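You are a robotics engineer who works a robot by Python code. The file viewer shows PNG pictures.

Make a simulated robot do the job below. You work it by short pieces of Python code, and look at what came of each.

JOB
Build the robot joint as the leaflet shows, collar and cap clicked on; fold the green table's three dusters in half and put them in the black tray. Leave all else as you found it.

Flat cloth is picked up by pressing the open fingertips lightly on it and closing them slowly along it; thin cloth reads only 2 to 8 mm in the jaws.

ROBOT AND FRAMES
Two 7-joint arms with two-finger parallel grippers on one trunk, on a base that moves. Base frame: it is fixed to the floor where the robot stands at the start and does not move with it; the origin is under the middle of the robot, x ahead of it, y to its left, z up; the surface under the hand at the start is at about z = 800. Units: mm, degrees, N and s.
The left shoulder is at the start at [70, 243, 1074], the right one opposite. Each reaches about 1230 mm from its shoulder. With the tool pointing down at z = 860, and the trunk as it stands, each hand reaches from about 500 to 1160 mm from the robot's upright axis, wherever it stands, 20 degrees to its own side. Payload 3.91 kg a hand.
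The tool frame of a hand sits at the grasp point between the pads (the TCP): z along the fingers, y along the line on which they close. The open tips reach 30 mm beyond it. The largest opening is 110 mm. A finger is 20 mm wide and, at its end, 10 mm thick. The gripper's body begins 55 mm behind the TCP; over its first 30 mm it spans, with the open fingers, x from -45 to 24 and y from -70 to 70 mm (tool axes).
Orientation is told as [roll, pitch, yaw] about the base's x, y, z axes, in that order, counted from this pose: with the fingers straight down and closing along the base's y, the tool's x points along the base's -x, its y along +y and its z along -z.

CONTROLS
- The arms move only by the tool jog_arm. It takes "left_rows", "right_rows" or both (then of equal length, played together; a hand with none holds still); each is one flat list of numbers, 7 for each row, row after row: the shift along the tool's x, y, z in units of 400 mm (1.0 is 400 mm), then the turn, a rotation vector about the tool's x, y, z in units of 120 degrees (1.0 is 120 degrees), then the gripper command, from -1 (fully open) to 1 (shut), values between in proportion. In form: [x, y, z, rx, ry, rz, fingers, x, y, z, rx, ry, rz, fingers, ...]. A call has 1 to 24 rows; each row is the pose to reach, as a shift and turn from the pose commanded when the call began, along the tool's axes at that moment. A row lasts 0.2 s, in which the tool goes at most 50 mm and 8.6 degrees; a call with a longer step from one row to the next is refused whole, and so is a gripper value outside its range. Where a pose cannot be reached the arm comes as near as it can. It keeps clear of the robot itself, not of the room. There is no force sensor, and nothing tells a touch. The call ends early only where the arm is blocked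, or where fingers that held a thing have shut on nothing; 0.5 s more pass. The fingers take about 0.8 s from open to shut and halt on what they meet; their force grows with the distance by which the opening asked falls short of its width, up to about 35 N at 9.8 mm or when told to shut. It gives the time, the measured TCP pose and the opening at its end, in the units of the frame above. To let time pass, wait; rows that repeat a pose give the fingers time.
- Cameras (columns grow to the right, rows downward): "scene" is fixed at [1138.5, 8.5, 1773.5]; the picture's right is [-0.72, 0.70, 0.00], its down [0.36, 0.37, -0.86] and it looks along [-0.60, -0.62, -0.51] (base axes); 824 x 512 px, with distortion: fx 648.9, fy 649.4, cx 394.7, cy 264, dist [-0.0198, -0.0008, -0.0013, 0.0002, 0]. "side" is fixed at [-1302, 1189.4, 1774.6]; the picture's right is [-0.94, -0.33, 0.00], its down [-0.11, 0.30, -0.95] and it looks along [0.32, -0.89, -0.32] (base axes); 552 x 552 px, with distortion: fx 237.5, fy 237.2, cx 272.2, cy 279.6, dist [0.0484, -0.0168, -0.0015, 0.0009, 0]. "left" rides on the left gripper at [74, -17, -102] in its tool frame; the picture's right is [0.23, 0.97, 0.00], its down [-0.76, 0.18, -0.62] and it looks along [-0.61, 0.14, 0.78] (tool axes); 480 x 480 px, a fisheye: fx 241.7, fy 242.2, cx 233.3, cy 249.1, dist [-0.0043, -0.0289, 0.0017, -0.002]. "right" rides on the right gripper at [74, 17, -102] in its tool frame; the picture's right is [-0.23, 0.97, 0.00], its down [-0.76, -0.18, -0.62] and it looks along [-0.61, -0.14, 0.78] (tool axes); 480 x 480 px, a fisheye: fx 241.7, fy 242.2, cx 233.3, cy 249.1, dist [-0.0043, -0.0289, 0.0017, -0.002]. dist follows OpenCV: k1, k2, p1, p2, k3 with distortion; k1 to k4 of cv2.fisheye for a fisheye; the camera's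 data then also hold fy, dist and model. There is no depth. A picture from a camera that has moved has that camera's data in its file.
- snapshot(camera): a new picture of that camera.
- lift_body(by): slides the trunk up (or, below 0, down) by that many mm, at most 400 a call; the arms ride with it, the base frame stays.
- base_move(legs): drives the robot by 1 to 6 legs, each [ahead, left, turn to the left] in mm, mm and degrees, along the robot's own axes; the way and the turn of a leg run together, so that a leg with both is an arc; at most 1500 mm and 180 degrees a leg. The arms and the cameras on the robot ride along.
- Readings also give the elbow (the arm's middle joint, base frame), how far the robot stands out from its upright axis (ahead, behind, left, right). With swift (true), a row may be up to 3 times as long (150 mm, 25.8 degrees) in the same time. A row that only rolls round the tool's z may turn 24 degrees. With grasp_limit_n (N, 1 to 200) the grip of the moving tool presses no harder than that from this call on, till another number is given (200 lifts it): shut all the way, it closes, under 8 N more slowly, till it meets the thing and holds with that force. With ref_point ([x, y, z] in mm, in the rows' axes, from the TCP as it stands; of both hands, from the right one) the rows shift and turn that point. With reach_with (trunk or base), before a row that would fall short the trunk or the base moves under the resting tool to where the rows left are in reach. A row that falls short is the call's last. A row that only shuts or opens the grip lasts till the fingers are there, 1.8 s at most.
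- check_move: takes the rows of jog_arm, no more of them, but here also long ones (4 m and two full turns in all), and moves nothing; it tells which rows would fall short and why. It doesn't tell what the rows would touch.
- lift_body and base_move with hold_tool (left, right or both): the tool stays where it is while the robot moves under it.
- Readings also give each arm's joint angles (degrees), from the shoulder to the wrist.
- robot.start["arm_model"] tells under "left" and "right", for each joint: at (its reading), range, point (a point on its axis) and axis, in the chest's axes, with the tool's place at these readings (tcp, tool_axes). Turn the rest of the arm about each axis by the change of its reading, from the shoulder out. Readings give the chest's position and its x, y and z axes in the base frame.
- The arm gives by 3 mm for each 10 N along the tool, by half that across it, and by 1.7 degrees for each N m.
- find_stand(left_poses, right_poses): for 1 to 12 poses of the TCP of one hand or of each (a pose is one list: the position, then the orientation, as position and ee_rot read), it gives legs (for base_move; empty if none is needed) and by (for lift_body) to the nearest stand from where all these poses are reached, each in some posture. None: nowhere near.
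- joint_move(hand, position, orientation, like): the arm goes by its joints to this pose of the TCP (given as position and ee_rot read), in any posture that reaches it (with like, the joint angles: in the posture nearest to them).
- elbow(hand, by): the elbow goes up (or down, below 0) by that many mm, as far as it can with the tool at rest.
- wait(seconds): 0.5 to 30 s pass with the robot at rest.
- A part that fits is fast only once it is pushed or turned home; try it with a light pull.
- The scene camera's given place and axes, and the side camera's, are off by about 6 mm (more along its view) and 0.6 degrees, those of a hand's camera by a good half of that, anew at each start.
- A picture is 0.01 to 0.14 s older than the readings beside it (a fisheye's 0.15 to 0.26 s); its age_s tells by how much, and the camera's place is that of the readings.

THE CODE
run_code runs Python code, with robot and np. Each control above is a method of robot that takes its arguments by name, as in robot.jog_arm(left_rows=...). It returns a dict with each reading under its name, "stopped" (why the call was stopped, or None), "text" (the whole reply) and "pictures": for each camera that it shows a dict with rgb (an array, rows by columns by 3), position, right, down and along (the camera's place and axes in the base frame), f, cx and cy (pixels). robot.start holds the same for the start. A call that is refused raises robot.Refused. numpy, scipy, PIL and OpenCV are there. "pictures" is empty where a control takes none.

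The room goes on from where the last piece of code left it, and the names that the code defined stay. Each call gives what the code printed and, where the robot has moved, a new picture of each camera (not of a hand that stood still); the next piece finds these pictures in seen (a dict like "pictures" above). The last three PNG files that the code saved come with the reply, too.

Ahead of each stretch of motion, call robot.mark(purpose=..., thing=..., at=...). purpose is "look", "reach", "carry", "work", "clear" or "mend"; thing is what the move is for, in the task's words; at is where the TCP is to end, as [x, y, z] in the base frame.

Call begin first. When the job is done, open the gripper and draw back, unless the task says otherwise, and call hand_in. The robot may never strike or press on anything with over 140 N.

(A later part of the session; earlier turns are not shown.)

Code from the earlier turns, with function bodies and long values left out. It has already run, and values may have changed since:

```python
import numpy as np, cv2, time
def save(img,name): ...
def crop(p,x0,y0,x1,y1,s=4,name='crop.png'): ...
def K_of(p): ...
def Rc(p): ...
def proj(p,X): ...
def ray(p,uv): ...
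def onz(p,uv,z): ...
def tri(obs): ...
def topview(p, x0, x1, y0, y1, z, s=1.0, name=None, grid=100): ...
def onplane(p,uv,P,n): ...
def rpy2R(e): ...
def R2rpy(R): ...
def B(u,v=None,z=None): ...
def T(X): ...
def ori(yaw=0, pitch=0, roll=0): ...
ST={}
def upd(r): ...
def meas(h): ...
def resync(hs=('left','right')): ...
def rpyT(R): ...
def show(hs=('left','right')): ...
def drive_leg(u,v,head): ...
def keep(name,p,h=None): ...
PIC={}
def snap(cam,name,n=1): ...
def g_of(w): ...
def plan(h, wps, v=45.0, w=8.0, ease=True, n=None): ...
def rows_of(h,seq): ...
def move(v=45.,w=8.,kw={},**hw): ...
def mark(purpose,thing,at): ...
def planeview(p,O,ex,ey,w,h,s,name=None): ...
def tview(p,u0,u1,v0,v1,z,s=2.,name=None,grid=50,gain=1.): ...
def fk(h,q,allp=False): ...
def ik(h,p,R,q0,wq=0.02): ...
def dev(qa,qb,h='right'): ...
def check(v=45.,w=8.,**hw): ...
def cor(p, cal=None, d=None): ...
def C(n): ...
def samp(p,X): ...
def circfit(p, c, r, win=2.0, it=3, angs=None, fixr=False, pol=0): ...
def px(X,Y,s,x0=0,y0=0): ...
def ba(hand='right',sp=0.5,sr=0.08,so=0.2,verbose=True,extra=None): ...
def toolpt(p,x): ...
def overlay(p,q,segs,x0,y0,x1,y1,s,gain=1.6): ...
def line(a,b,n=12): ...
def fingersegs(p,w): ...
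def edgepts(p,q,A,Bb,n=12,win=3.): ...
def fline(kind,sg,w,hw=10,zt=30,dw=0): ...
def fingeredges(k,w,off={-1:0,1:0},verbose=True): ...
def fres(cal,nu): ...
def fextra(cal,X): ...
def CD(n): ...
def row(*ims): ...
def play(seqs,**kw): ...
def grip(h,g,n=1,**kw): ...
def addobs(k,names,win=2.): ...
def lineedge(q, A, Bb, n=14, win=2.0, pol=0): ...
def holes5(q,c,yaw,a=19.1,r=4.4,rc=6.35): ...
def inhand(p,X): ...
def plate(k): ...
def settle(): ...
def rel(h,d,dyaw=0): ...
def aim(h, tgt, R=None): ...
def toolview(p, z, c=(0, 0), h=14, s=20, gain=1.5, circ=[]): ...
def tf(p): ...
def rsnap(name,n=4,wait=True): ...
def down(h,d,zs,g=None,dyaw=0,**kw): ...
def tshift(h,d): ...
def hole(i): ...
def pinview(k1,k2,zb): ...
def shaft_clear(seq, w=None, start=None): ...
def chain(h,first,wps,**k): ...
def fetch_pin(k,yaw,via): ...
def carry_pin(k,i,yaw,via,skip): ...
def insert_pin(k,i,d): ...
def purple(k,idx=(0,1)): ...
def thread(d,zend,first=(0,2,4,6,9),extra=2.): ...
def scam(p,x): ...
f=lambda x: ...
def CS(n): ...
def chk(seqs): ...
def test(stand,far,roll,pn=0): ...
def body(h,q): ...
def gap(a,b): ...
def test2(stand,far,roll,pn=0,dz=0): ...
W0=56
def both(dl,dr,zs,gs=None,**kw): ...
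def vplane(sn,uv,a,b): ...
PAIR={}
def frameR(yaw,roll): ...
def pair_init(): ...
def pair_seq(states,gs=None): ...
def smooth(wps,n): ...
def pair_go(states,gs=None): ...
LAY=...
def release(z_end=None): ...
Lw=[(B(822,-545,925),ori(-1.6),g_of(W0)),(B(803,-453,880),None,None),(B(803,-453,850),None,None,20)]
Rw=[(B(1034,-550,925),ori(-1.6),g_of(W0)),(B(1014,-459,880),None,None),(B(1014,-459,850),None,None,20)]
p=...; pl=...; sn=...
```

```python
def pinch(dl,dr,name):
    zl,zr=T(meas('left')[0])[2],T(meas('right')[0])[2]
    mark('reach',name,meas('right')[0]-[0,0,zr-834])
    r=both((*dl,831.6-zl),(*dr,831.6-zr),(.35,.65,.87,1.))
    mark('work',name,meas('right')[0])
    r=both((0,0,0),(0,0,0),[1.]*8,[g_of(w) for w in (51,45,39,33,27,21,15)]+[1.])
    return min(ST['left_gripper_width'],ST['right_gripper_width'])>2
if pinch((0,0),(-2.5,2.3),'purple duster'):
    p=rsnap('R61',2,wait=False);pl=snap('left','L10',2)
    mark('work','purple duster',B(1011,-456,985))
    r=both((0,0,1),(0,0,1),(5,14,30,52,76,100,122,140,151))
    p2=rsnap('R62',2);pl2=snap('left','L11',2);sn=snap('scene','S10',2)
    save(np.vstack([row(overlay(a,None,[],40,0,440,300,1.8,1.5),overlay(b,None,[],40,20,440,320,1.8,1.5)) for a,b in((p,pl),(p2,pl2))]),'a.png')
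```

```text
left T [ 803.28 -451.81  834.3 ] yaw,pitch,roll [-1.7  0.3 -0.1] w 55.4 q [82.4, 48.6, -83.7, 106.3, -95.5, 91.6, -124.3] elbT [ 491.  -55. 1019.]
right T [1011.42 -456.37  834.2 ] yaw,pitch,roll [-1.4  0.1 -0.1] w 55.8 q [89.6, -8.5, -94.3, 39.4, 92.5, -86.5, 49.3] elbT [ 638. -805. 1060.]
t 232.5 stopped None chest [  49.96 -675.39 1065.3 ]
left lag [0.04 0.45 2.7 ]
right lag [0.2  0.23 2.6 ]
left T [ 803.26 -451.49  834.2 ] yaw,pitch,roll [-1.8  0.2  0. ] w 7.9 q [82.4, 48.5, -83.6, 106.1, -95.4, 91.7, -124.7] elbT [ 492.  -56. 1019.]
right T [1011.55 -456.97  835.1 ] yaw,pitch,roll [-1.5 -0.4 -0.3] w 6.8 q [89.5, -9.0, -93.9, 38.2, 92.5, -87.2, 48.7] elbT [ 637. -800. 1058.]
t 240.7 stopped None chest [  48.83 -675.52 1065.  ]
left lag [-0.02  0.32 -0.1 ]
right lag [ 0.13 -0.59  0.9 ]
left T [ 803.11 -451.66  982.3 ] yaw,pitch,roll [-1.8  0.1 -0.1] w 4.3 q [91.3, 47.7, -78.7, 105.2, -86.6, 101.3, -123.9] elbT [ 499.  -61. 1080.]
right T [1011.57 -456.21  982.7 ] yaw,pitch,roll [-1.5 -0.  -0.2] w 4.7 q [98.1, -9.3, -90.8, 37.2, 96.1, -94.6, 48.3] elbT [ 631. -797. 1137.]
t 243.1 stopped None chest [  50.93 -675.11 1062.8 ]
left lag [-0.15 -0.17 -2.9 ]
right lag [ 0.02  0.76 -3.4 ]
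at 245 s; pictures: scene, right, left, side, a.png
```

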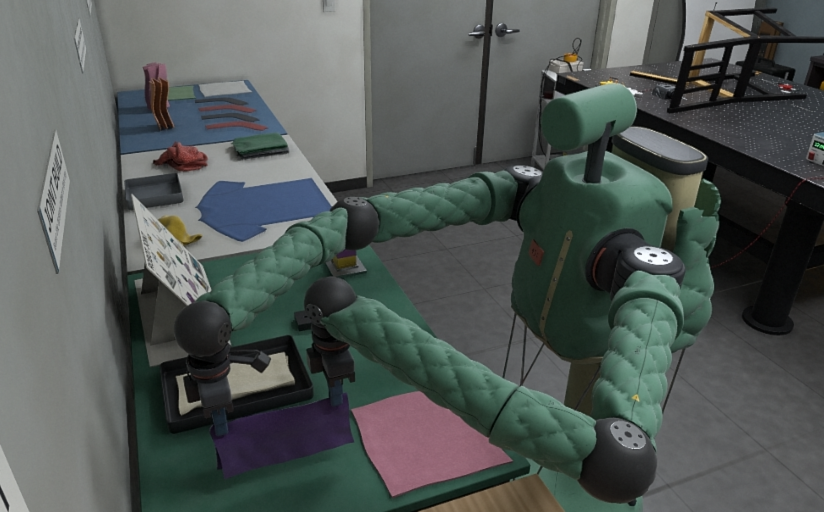

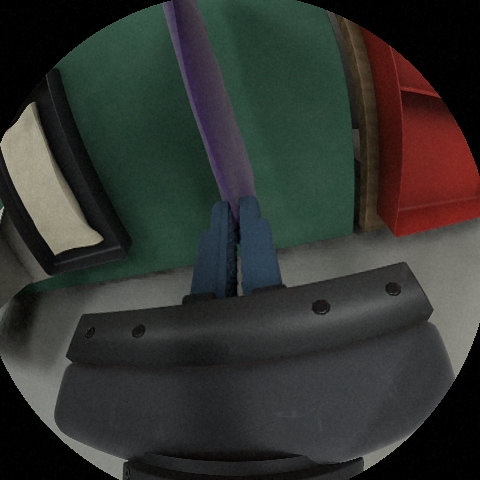

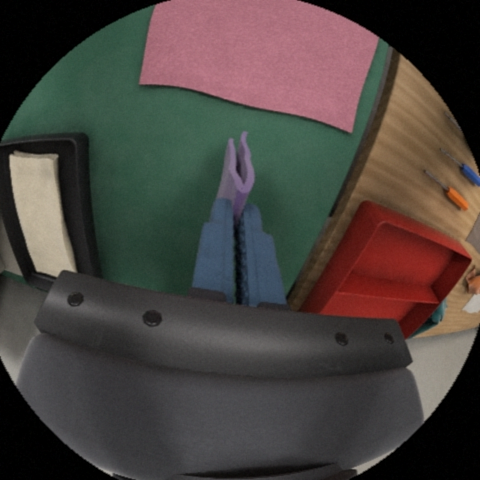

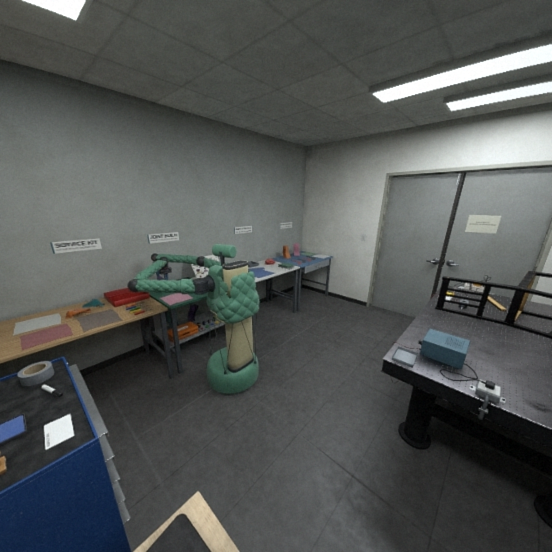

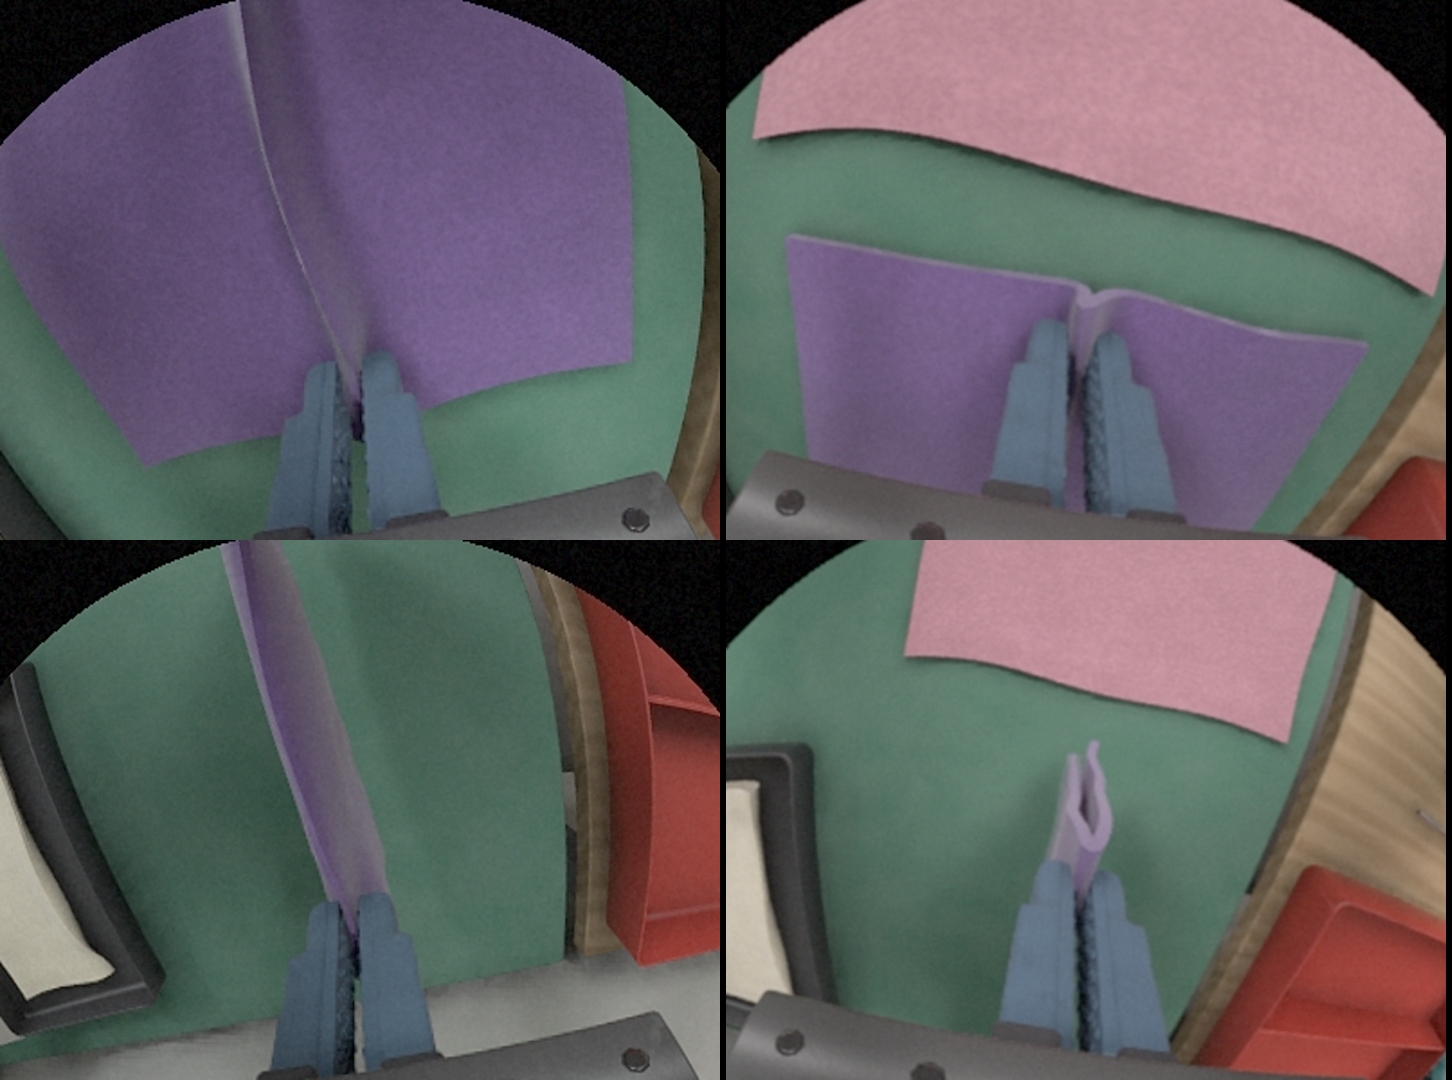

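```python
pair_init()
mark('carry','purple duster',B(1057,-683,855))
r=pair_go(smooth([(930,-600,966,-1.4,-8),(950,-760,962,-1,-24),(953,-811,936,-1,-30)],16))
p=rsnap('R63',2);pl=snap('left','L12',2);sn=snap('scene','S11',2)
crop(sn,130,260,370,450,4,'b.png')
for uv in []: pass
```

```text
pair [ 907.25 -454.85  953.05   -1.02    0.  ] 208.5382219162713
left T [ 848.97 -792.99  961.7 ] yaw,pitch,roll [ -1.7   0.3 -29.9] w 4.0 q [83.2, 22.3, -72.8, 91.9, -85.0, 77.0, -113.9] elbT [ 620. -265. 1014.]
right T [1057.69 -796.04  961.7 ] yaw,pitch,roll [ -1.6   0.4 -29.9] w 4.7 q [101.5, 11.2, -105.8, 52.7, 83.7, -104.9, 39.0] elbT [ 638. -991. 1161.]
t 248.9 stopped None chest [  51.89 -679.14 1063.3 ]
at 250 s; pictures: scene, right, left, side, b.png
```

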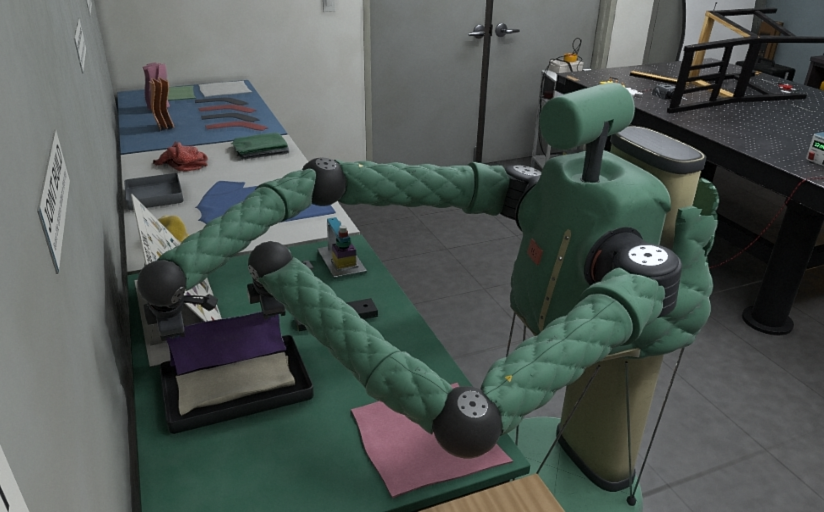

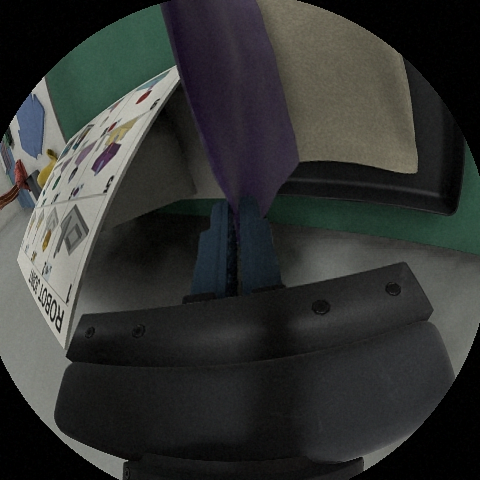

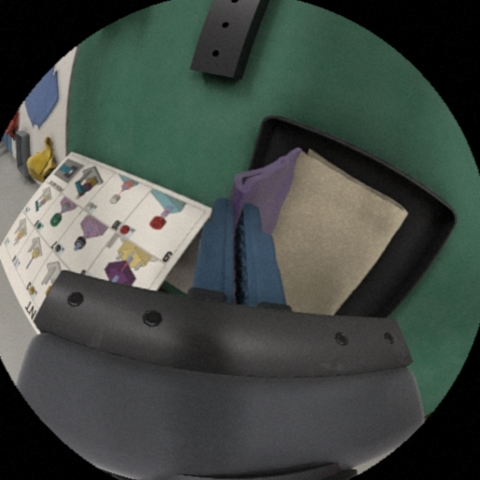

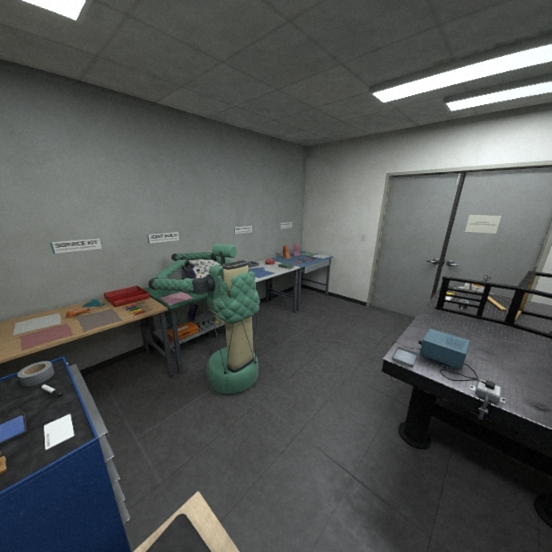

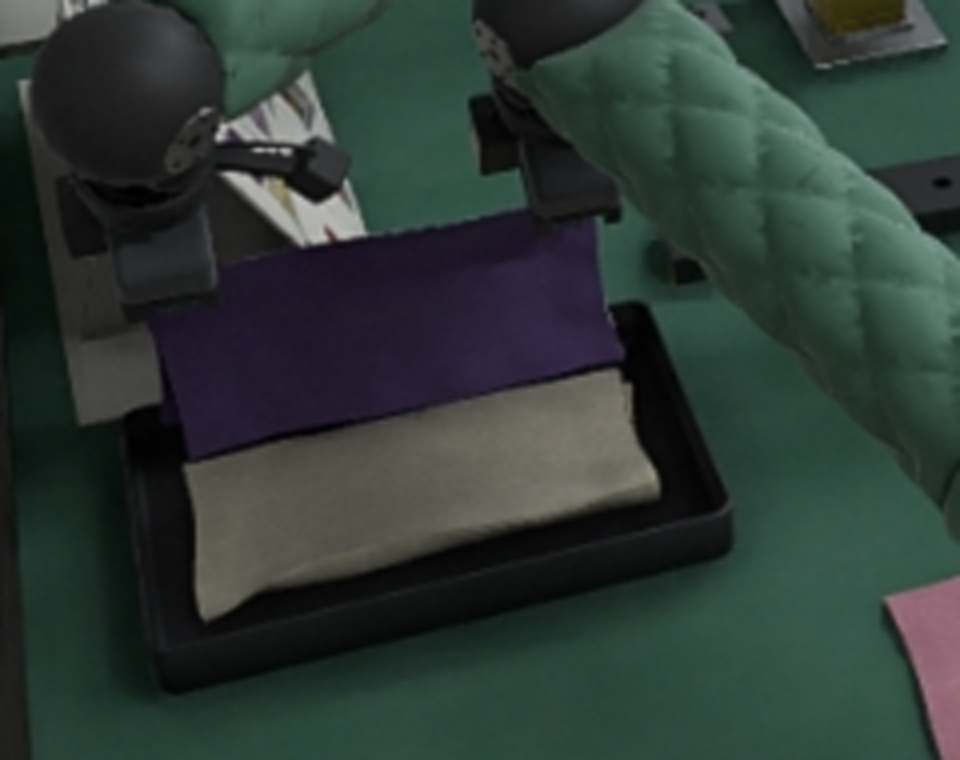

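```python
save(row(overlay(PIC['L12'],None,[],220,120,420,260,4,1.4),overlay(PIC['R63'],None,[],230,110,430,250,4,1.6)),'a.png')
sn=CS('S11')
for n,o in dict(pnear=[(C('L12'),(299.5,148.5)),(sn,px(624,359,4,130,260))],pfar=[(C('R63'),(298.5,163)),(sn,px(189,459,4,130,260))],bfoldfar=[(C('R63'),(416.5,171)),(sn,px(207,620,4,130,260))],bfoldnear=[(C('L12'),(406,211.5)),(sn,px(659,492,4,130,260))]).items():
    X,e=tri(o);print(n,T(X),e)
```

```text
pnear [ 818.61 -805.22  821.92] [1.18, 1.18]
pfar [1070.98 -805.75  825.09] [0.16, 0.16]
bfoldfar [1077.84 -686.6   809.65] [0.43, 0.43]
bfoldnear [ 829.67 -682.87  820.01] [1.89, 1.89]
at 250 s; pictures: a.png
```

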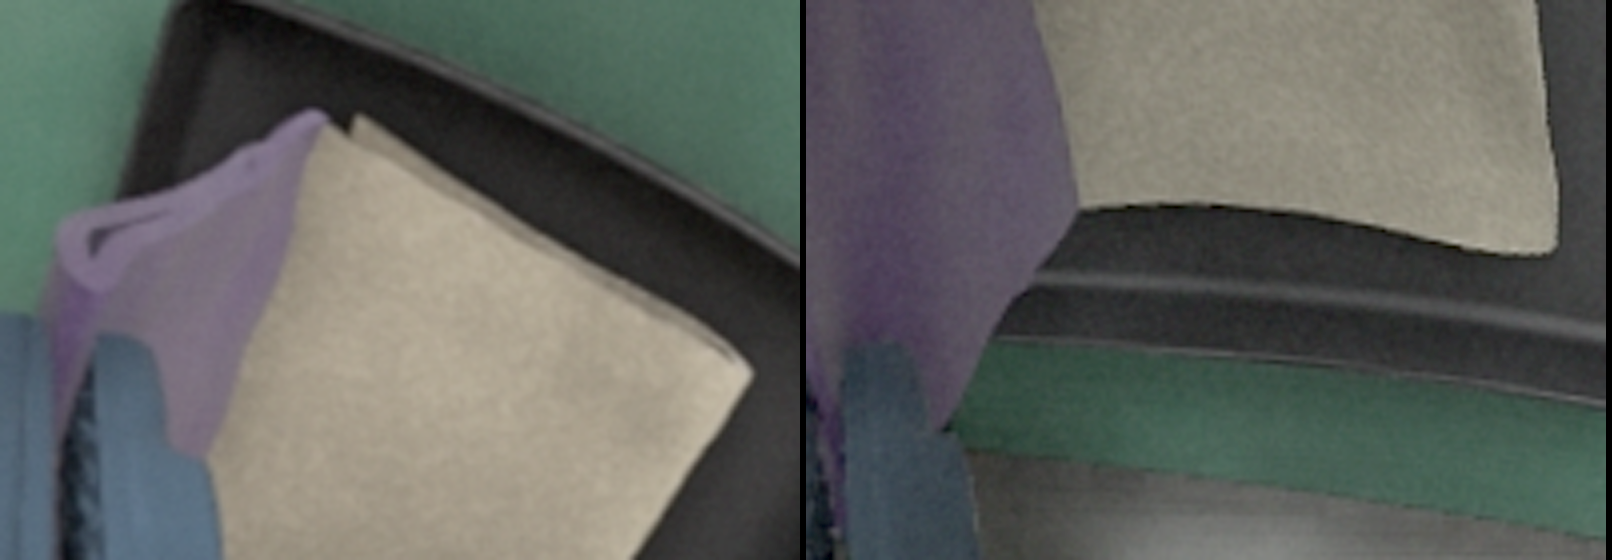

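```python
LAY2=[(-811,926),(-807,921),(-798,915),(-786,906),(-772,895),(-758,883),(-744,870),(-731,857),(-719,846),(-709,837),(-702,831),(-699,829)]
mark('carry','purple duster',B(1061,-684,855))
r=pair_go([(956.5,v,z,-1,-30) for v,z in LAY2])
p=rsnap('R64',2);pl=snap('left','L13',2)
save(row(overlay(p,None,[],20,0,380,300,2.2,1.5),overlay(pl,None,[],60,60,380,320,2.4,1.4)),'a.png')
```

```text
left T [ 852.48 -680.1   854.2 ] yaw,pitch,roll [ -1.7   0.3 -30.1] w 4.0 q [75.4, 32.8, -73.5, 96.4, -86.7, 73.3, -122.0] elbT [ 570. -174.  954.]
right T [1061.64 -684.25  855.2 ] yaw,pitch,roll [ -1.6   0.4 -30. ] w 4.7 q [94.4, -0.4, -107.7, 41.5, 83.4, -101.0, 41.4] elbT [ 648. -883. 1094.]
t 252.8 stopped None chest [  51.54 -677.45 1062.9 ]
at 253 s; pictures: scene, right, left, side, a.png
```

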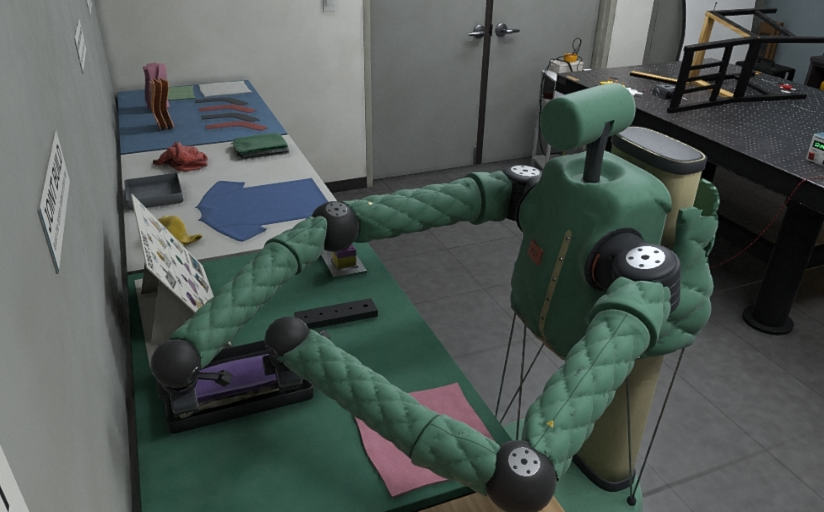

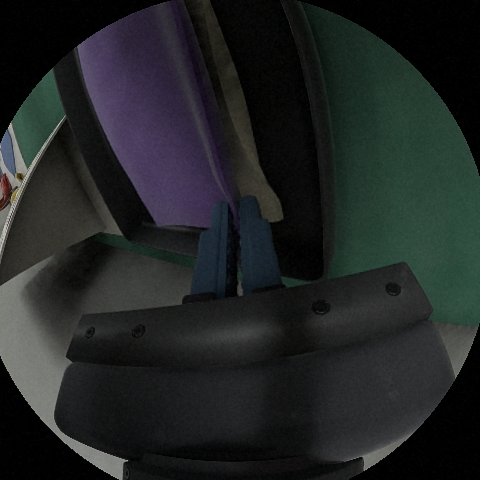

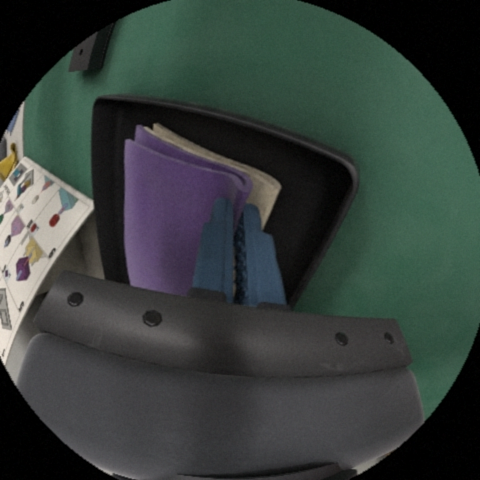

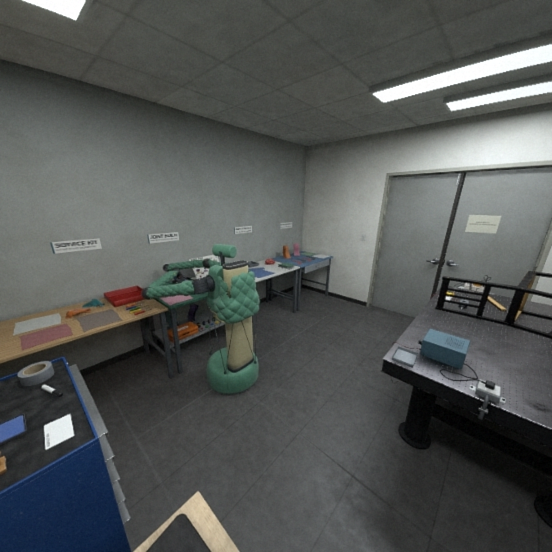

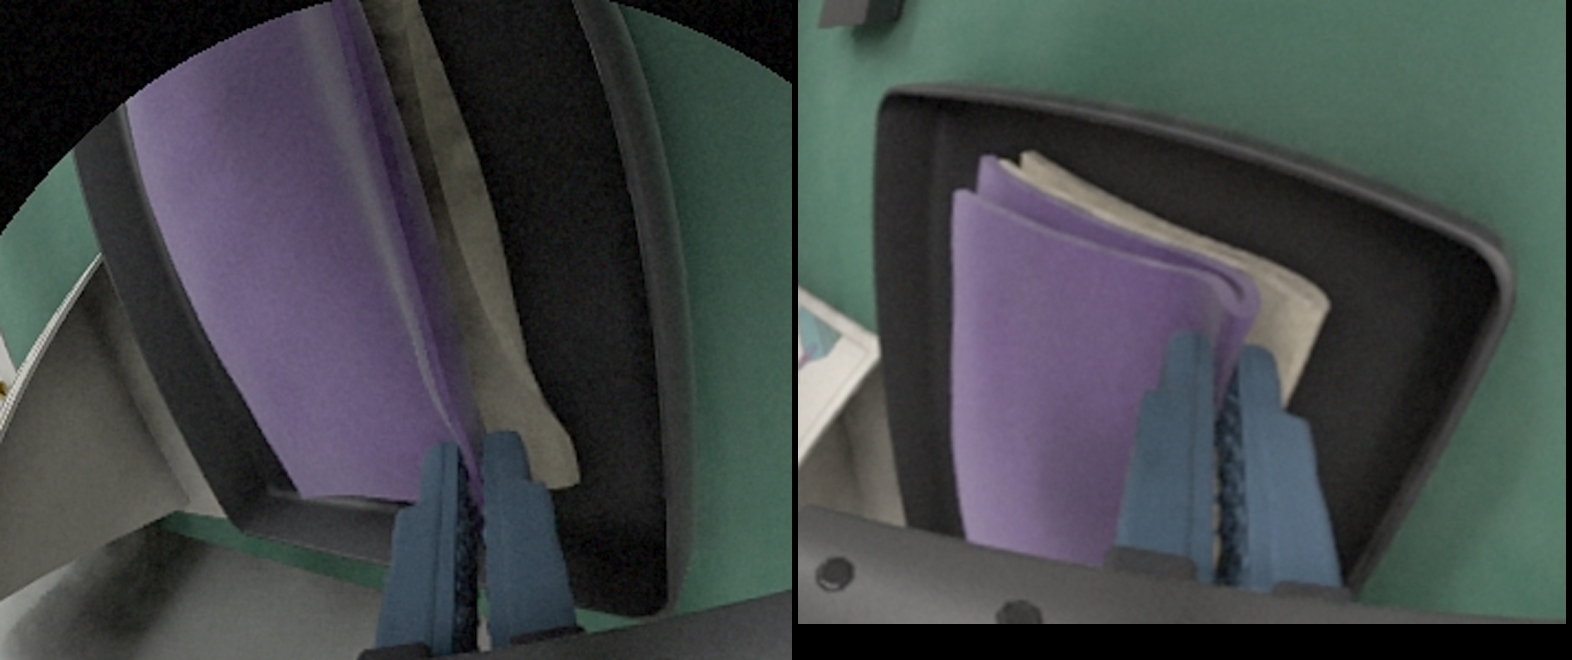

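```python
mark('clear','purple duster',B(1061,-645,948))
r=release()
p=rsnap('R65',3);pl=snap('left','L14',3);sn=snap('scene','S12',2)
save(row(tview(C('R65'),780,1120,-880,-620,818,2.6,gain=1.6),tview(C('L14'),780,1120,-880,-620,818,2.6,gain=1.4)),'a.png')
save(overlay(pl,None,[],70,90,290,300,5,1.4),'b.png')
```

```text
left T [ 852.27 -639.82  947.6 ] yaw,pitch,roll [-1.6  0.1 -9.9] w 45.7 q [87.8, 31.5, -78.2, 95.5, -87.0, 91.7, -117.5] elbT [ 588. -186. 1053.]
right T [1060.72 -645.98  948.2 ] yaw,pitch,roll [ -1.6   0.1 -10.2] w 46.1 q [97.6, 3.1, -96.6, 44.4, 91.7, -97.4, 42.0] elbT [ 647. -914. 1132.]
t 255.9 stopped None chest [  51.84 -677.66 1063.8 ]
at 256 s; pictures: scene, right, left, side, a.png, b.png
```

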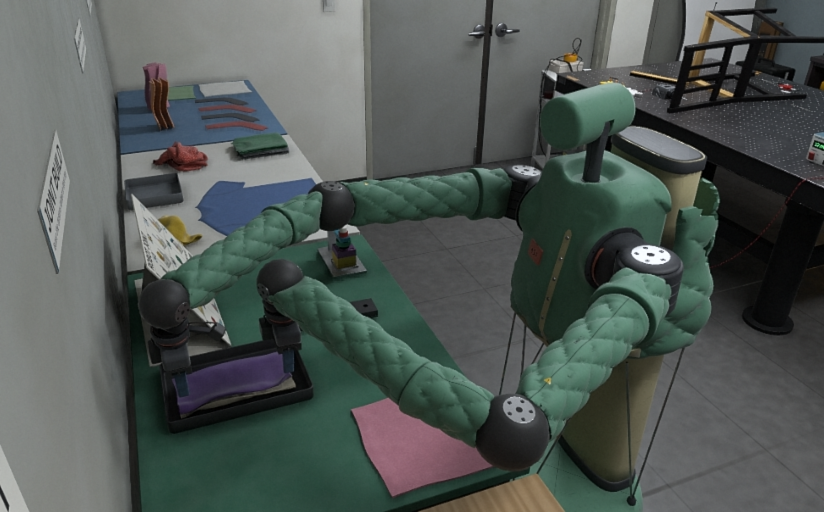

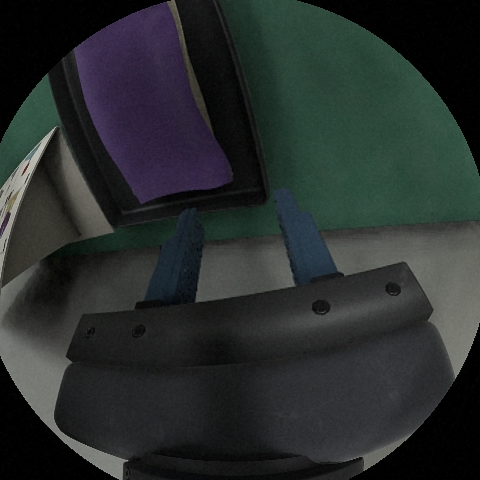

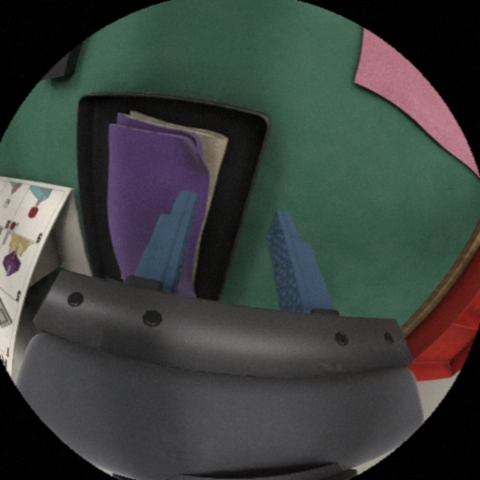

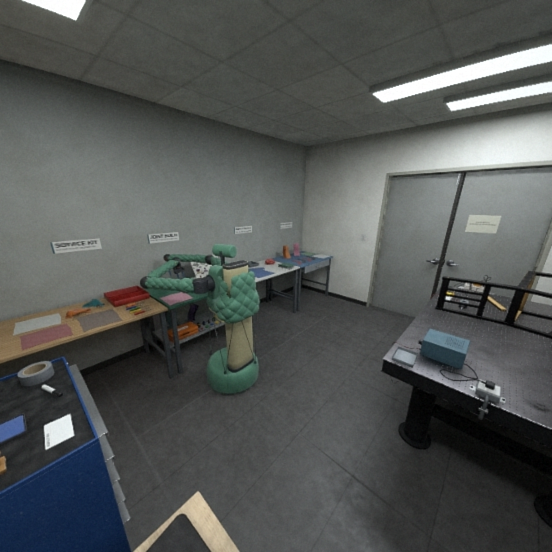

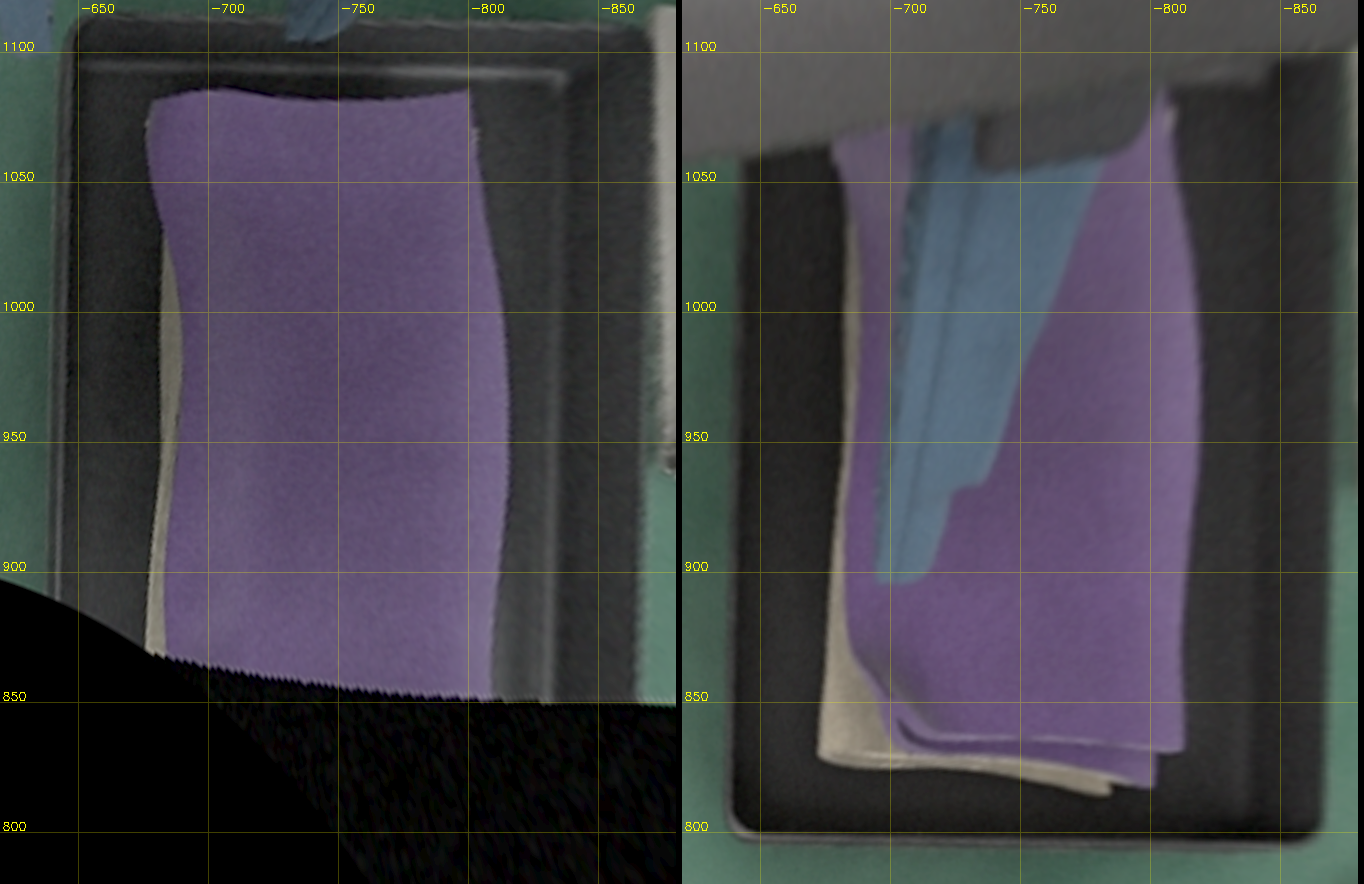

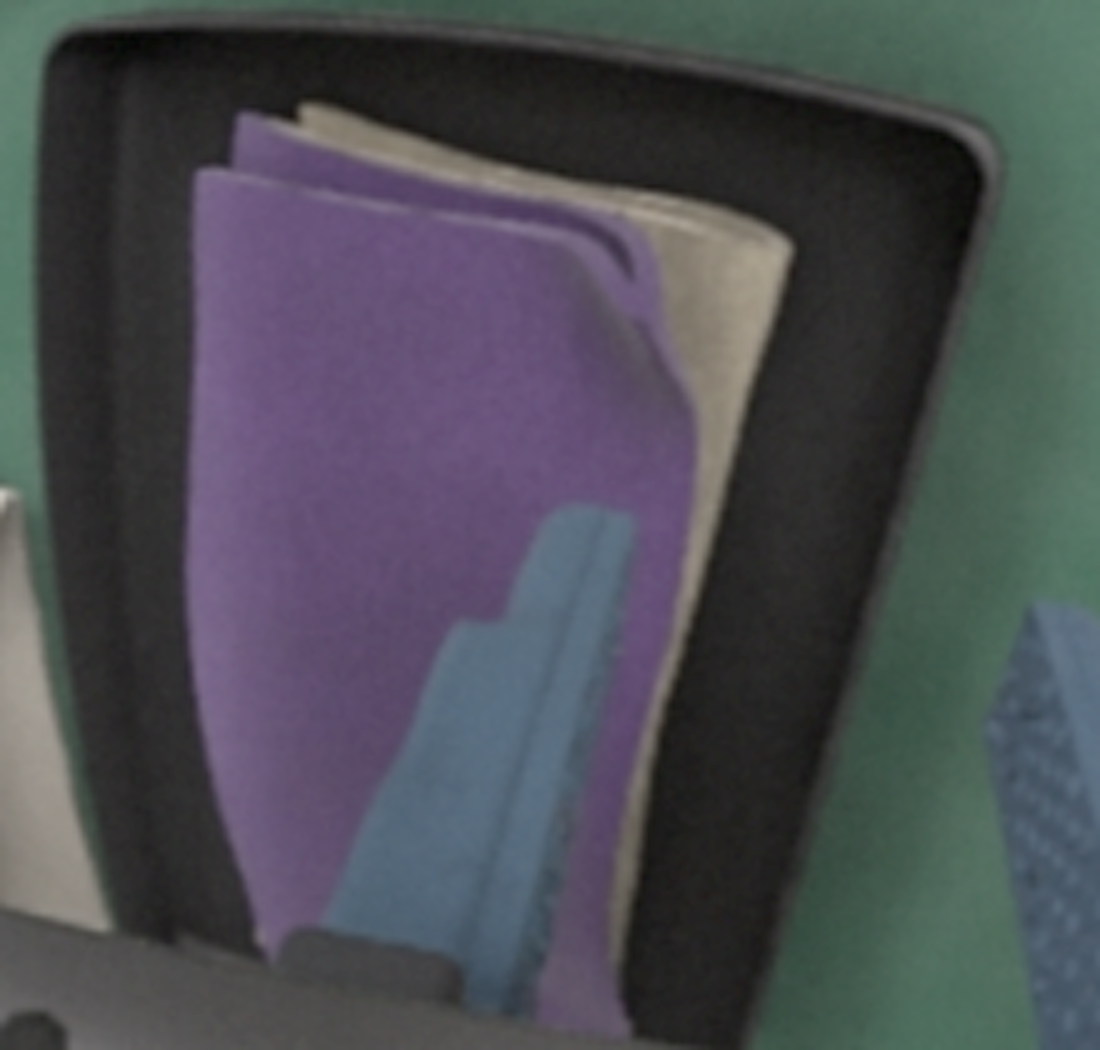

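```python
mark('reach','pink duster',B(728,-453,834))
Lw=[(B(600,-490,935),ori(-2.7),g_of(W0)),(B(517,-443,885),None,None),(B(517,-443,850),None,None,20)]
Rw=[(B(810,-498,935),ori(-2.7),g_of(W0)),(B(727,-453,885),None,None),(B(727,-453,850),None,None,20)]
if check(left=Lw,right=Rw):
    r=move(left=Lw,right=Rw);p=rsnap('R66');pl=snap('left','L15',3);sn=snap('scene','S13',4)
    save(row(tview(C('R66'),460,780,-610,-290,804,2.3,gain=1.2),tview(C('L15'),460,780,-610,-290,804,2.3,gain=1.2)),'a.png')
    crop(sn,150,330,330,440,7,'b.png')
```

```text
left T [ 517.75 -441.55  850.1 ] yaw,pitch,roll [-2.7  0.1  0. ] w 55.8 q [80.7, 64.5, -82.7, 143.3, -94.0, 92.6, -104.3] elbT [ 371.   36. 1026.]
right T [ 727.94 -452.08  848.2 ] yaw,pitch,roll [-2.7 -0.  -0.1] w 55.8 q [92.0, 6.9, -94.3, 93.4, 91.2, -85.7, 89.1] elbT [ 649. -950. 1081.]
t 260.0 stopped None chest [  48.39 -675.48 1064.  ]
at 261 s; pictures: scene, right, left, side, a.png, b.png
```

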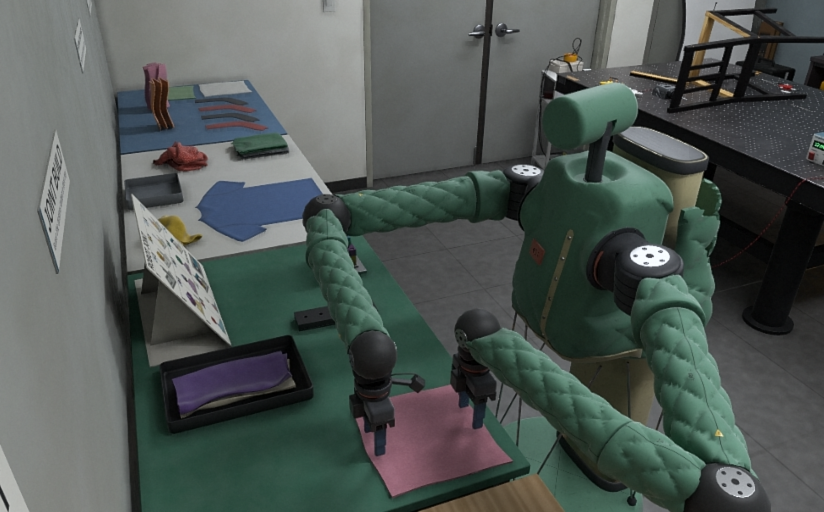

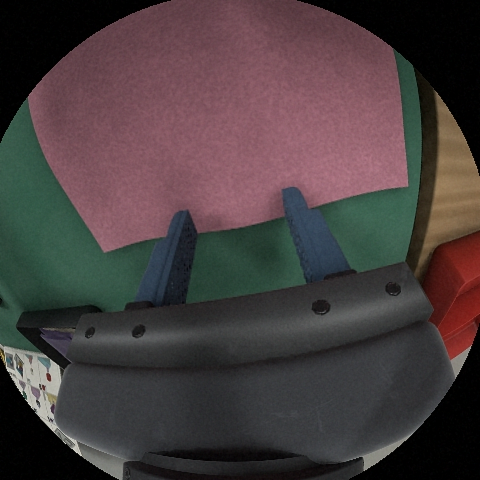

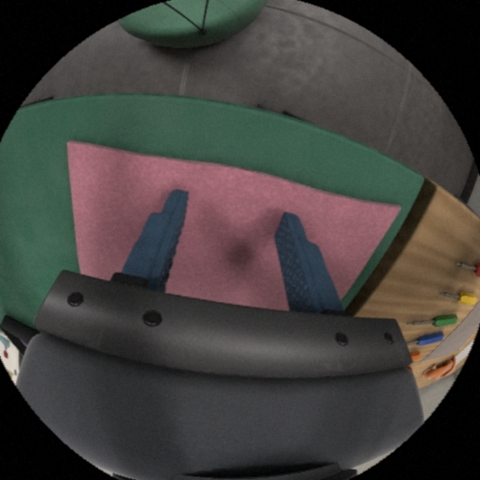

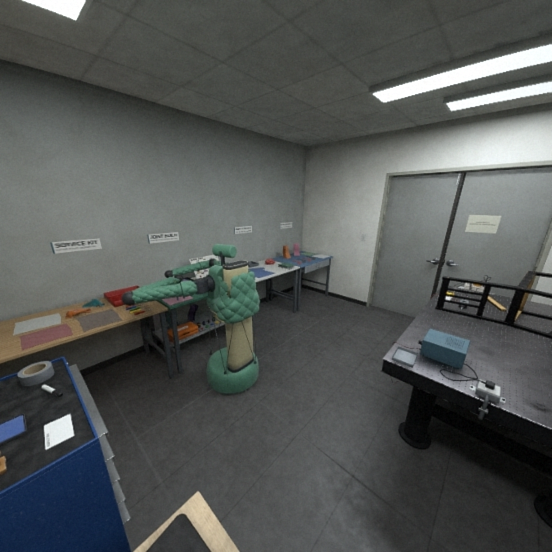

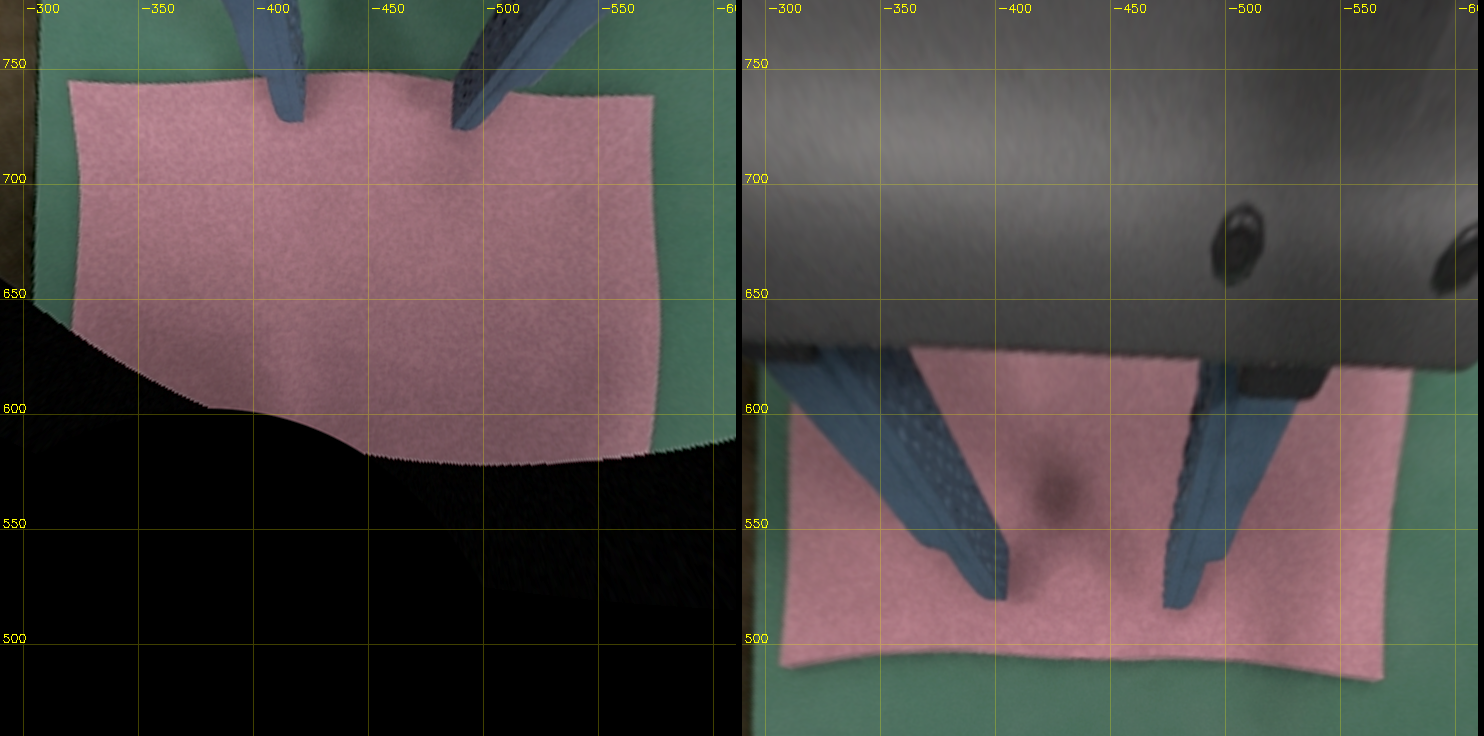

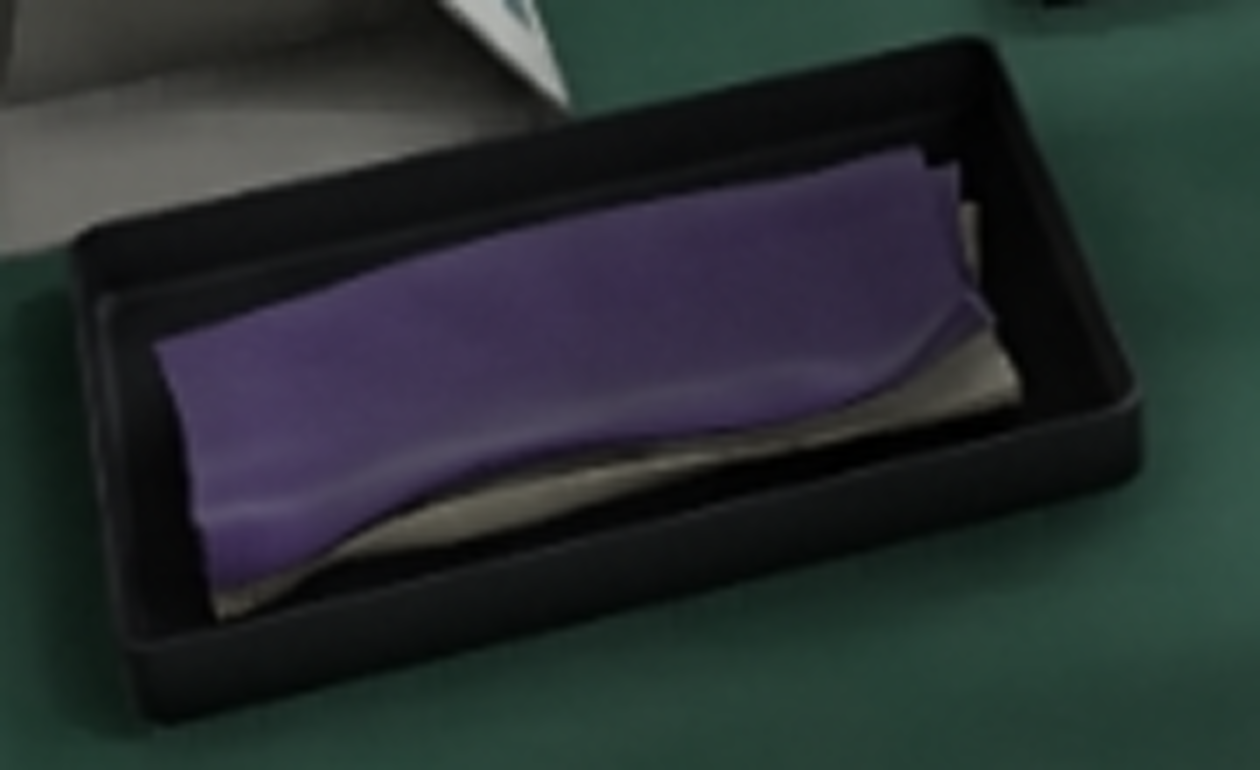

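```python
if pinch((0.5,-1.5),(-1,1),'pink duster'):
    p=rsnap('R67',2,wait=False);pl=snap('left','L16',2)
    mark('work','pink duster',B(727,-451,985))
    r=both((0,0,1),(0,0,1),(5,14,30,52,76,100,122,140,151))
    p2=rsnap('R68',2);pl2=snap('left','L17',2);sn=snap('scene','S14',2)
    save(np.vstack([row(overlay(a,None,[],40,0,440,300,1.8,1.2),overlay(b,None,[],40,20,440,320,1.8,1.2)) for a,b in((p,pl),(p2,pl2))]),'a.png')
```

```text
left T [ 517.97 -443.19  833.8 ] yaw,pitch,roll [-2.7  0.2  0.1] w 55.8 q [79.2, 64.3, -83.7, 143.0, -96.2, 91.8, -104.4] elbT [ 371.   35. 1018.]
right T [ 726.89 -451.32  834.  ] yaw,pitch,roll [-2.7  0.2 -0.1] w 55.8 q [91.7, 6.7, -95.5, 93.3, 90.8, -84.5, 89.2] elbT [ 650. -949. 1077.]
t 261.7 stopped None chest [  47.4  -675.98 1063.6 ]
left lag [-0.15 -0.19  2.2 ]
right lag [ 0.04 -0.2   2.4 ]
left T [ 517.71 -444.15  835.  ] yaw,pitch,roll [-2.9  0.1 -0.2] w 6.5 q [79.1, 64.3, -83.4, 143.0, -95.9, 91.7, -104.6] elbT [ 372.   34. 1018.]
right T [ 726.63 -451.21  834.6 ] yaw,pitch,roll [-2.6 -0.1 -0.2] w 8.6 q [91.6, 6.6, -95.3, 93.1, 91.0, -84.8, 88.9] elbT [ 650. -948. 1076.]
t 269.7 stopped None chest [  47.03 -676.13 1063.3 ]
left lag [-0.26 -0.97  1.2 ]
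right lag [-0.26  0.11  0.6 ]
left T [ 516.93 -443.28  982.  ] yaw,pitch,roll [-2.8 -0.1  0. ] w 4.3 q [92.1, 63.0, -74.6, 141.6, -76.2, 100.0, -103.0] elbT [ 385.   28. 1084.]
right T [ 726.39 -450.33  982.5 ] yaw,pitch,roll [-2.5 -0.1 -0.2] w 6.5 q [99.5, 6.8, -88.4, 92.2, 99.1, -92.2, 88.3] elbT [ 642. -949. 1154.]
t 272.6 stopped None chest [  48.42 -675.57 1063.  ]
left lag [-0.78  0.87 -4.  ]
right lag [-0.24  0.87 -3.1 ]
at 273 s; pictures: scene, right, left, side, a.png
```

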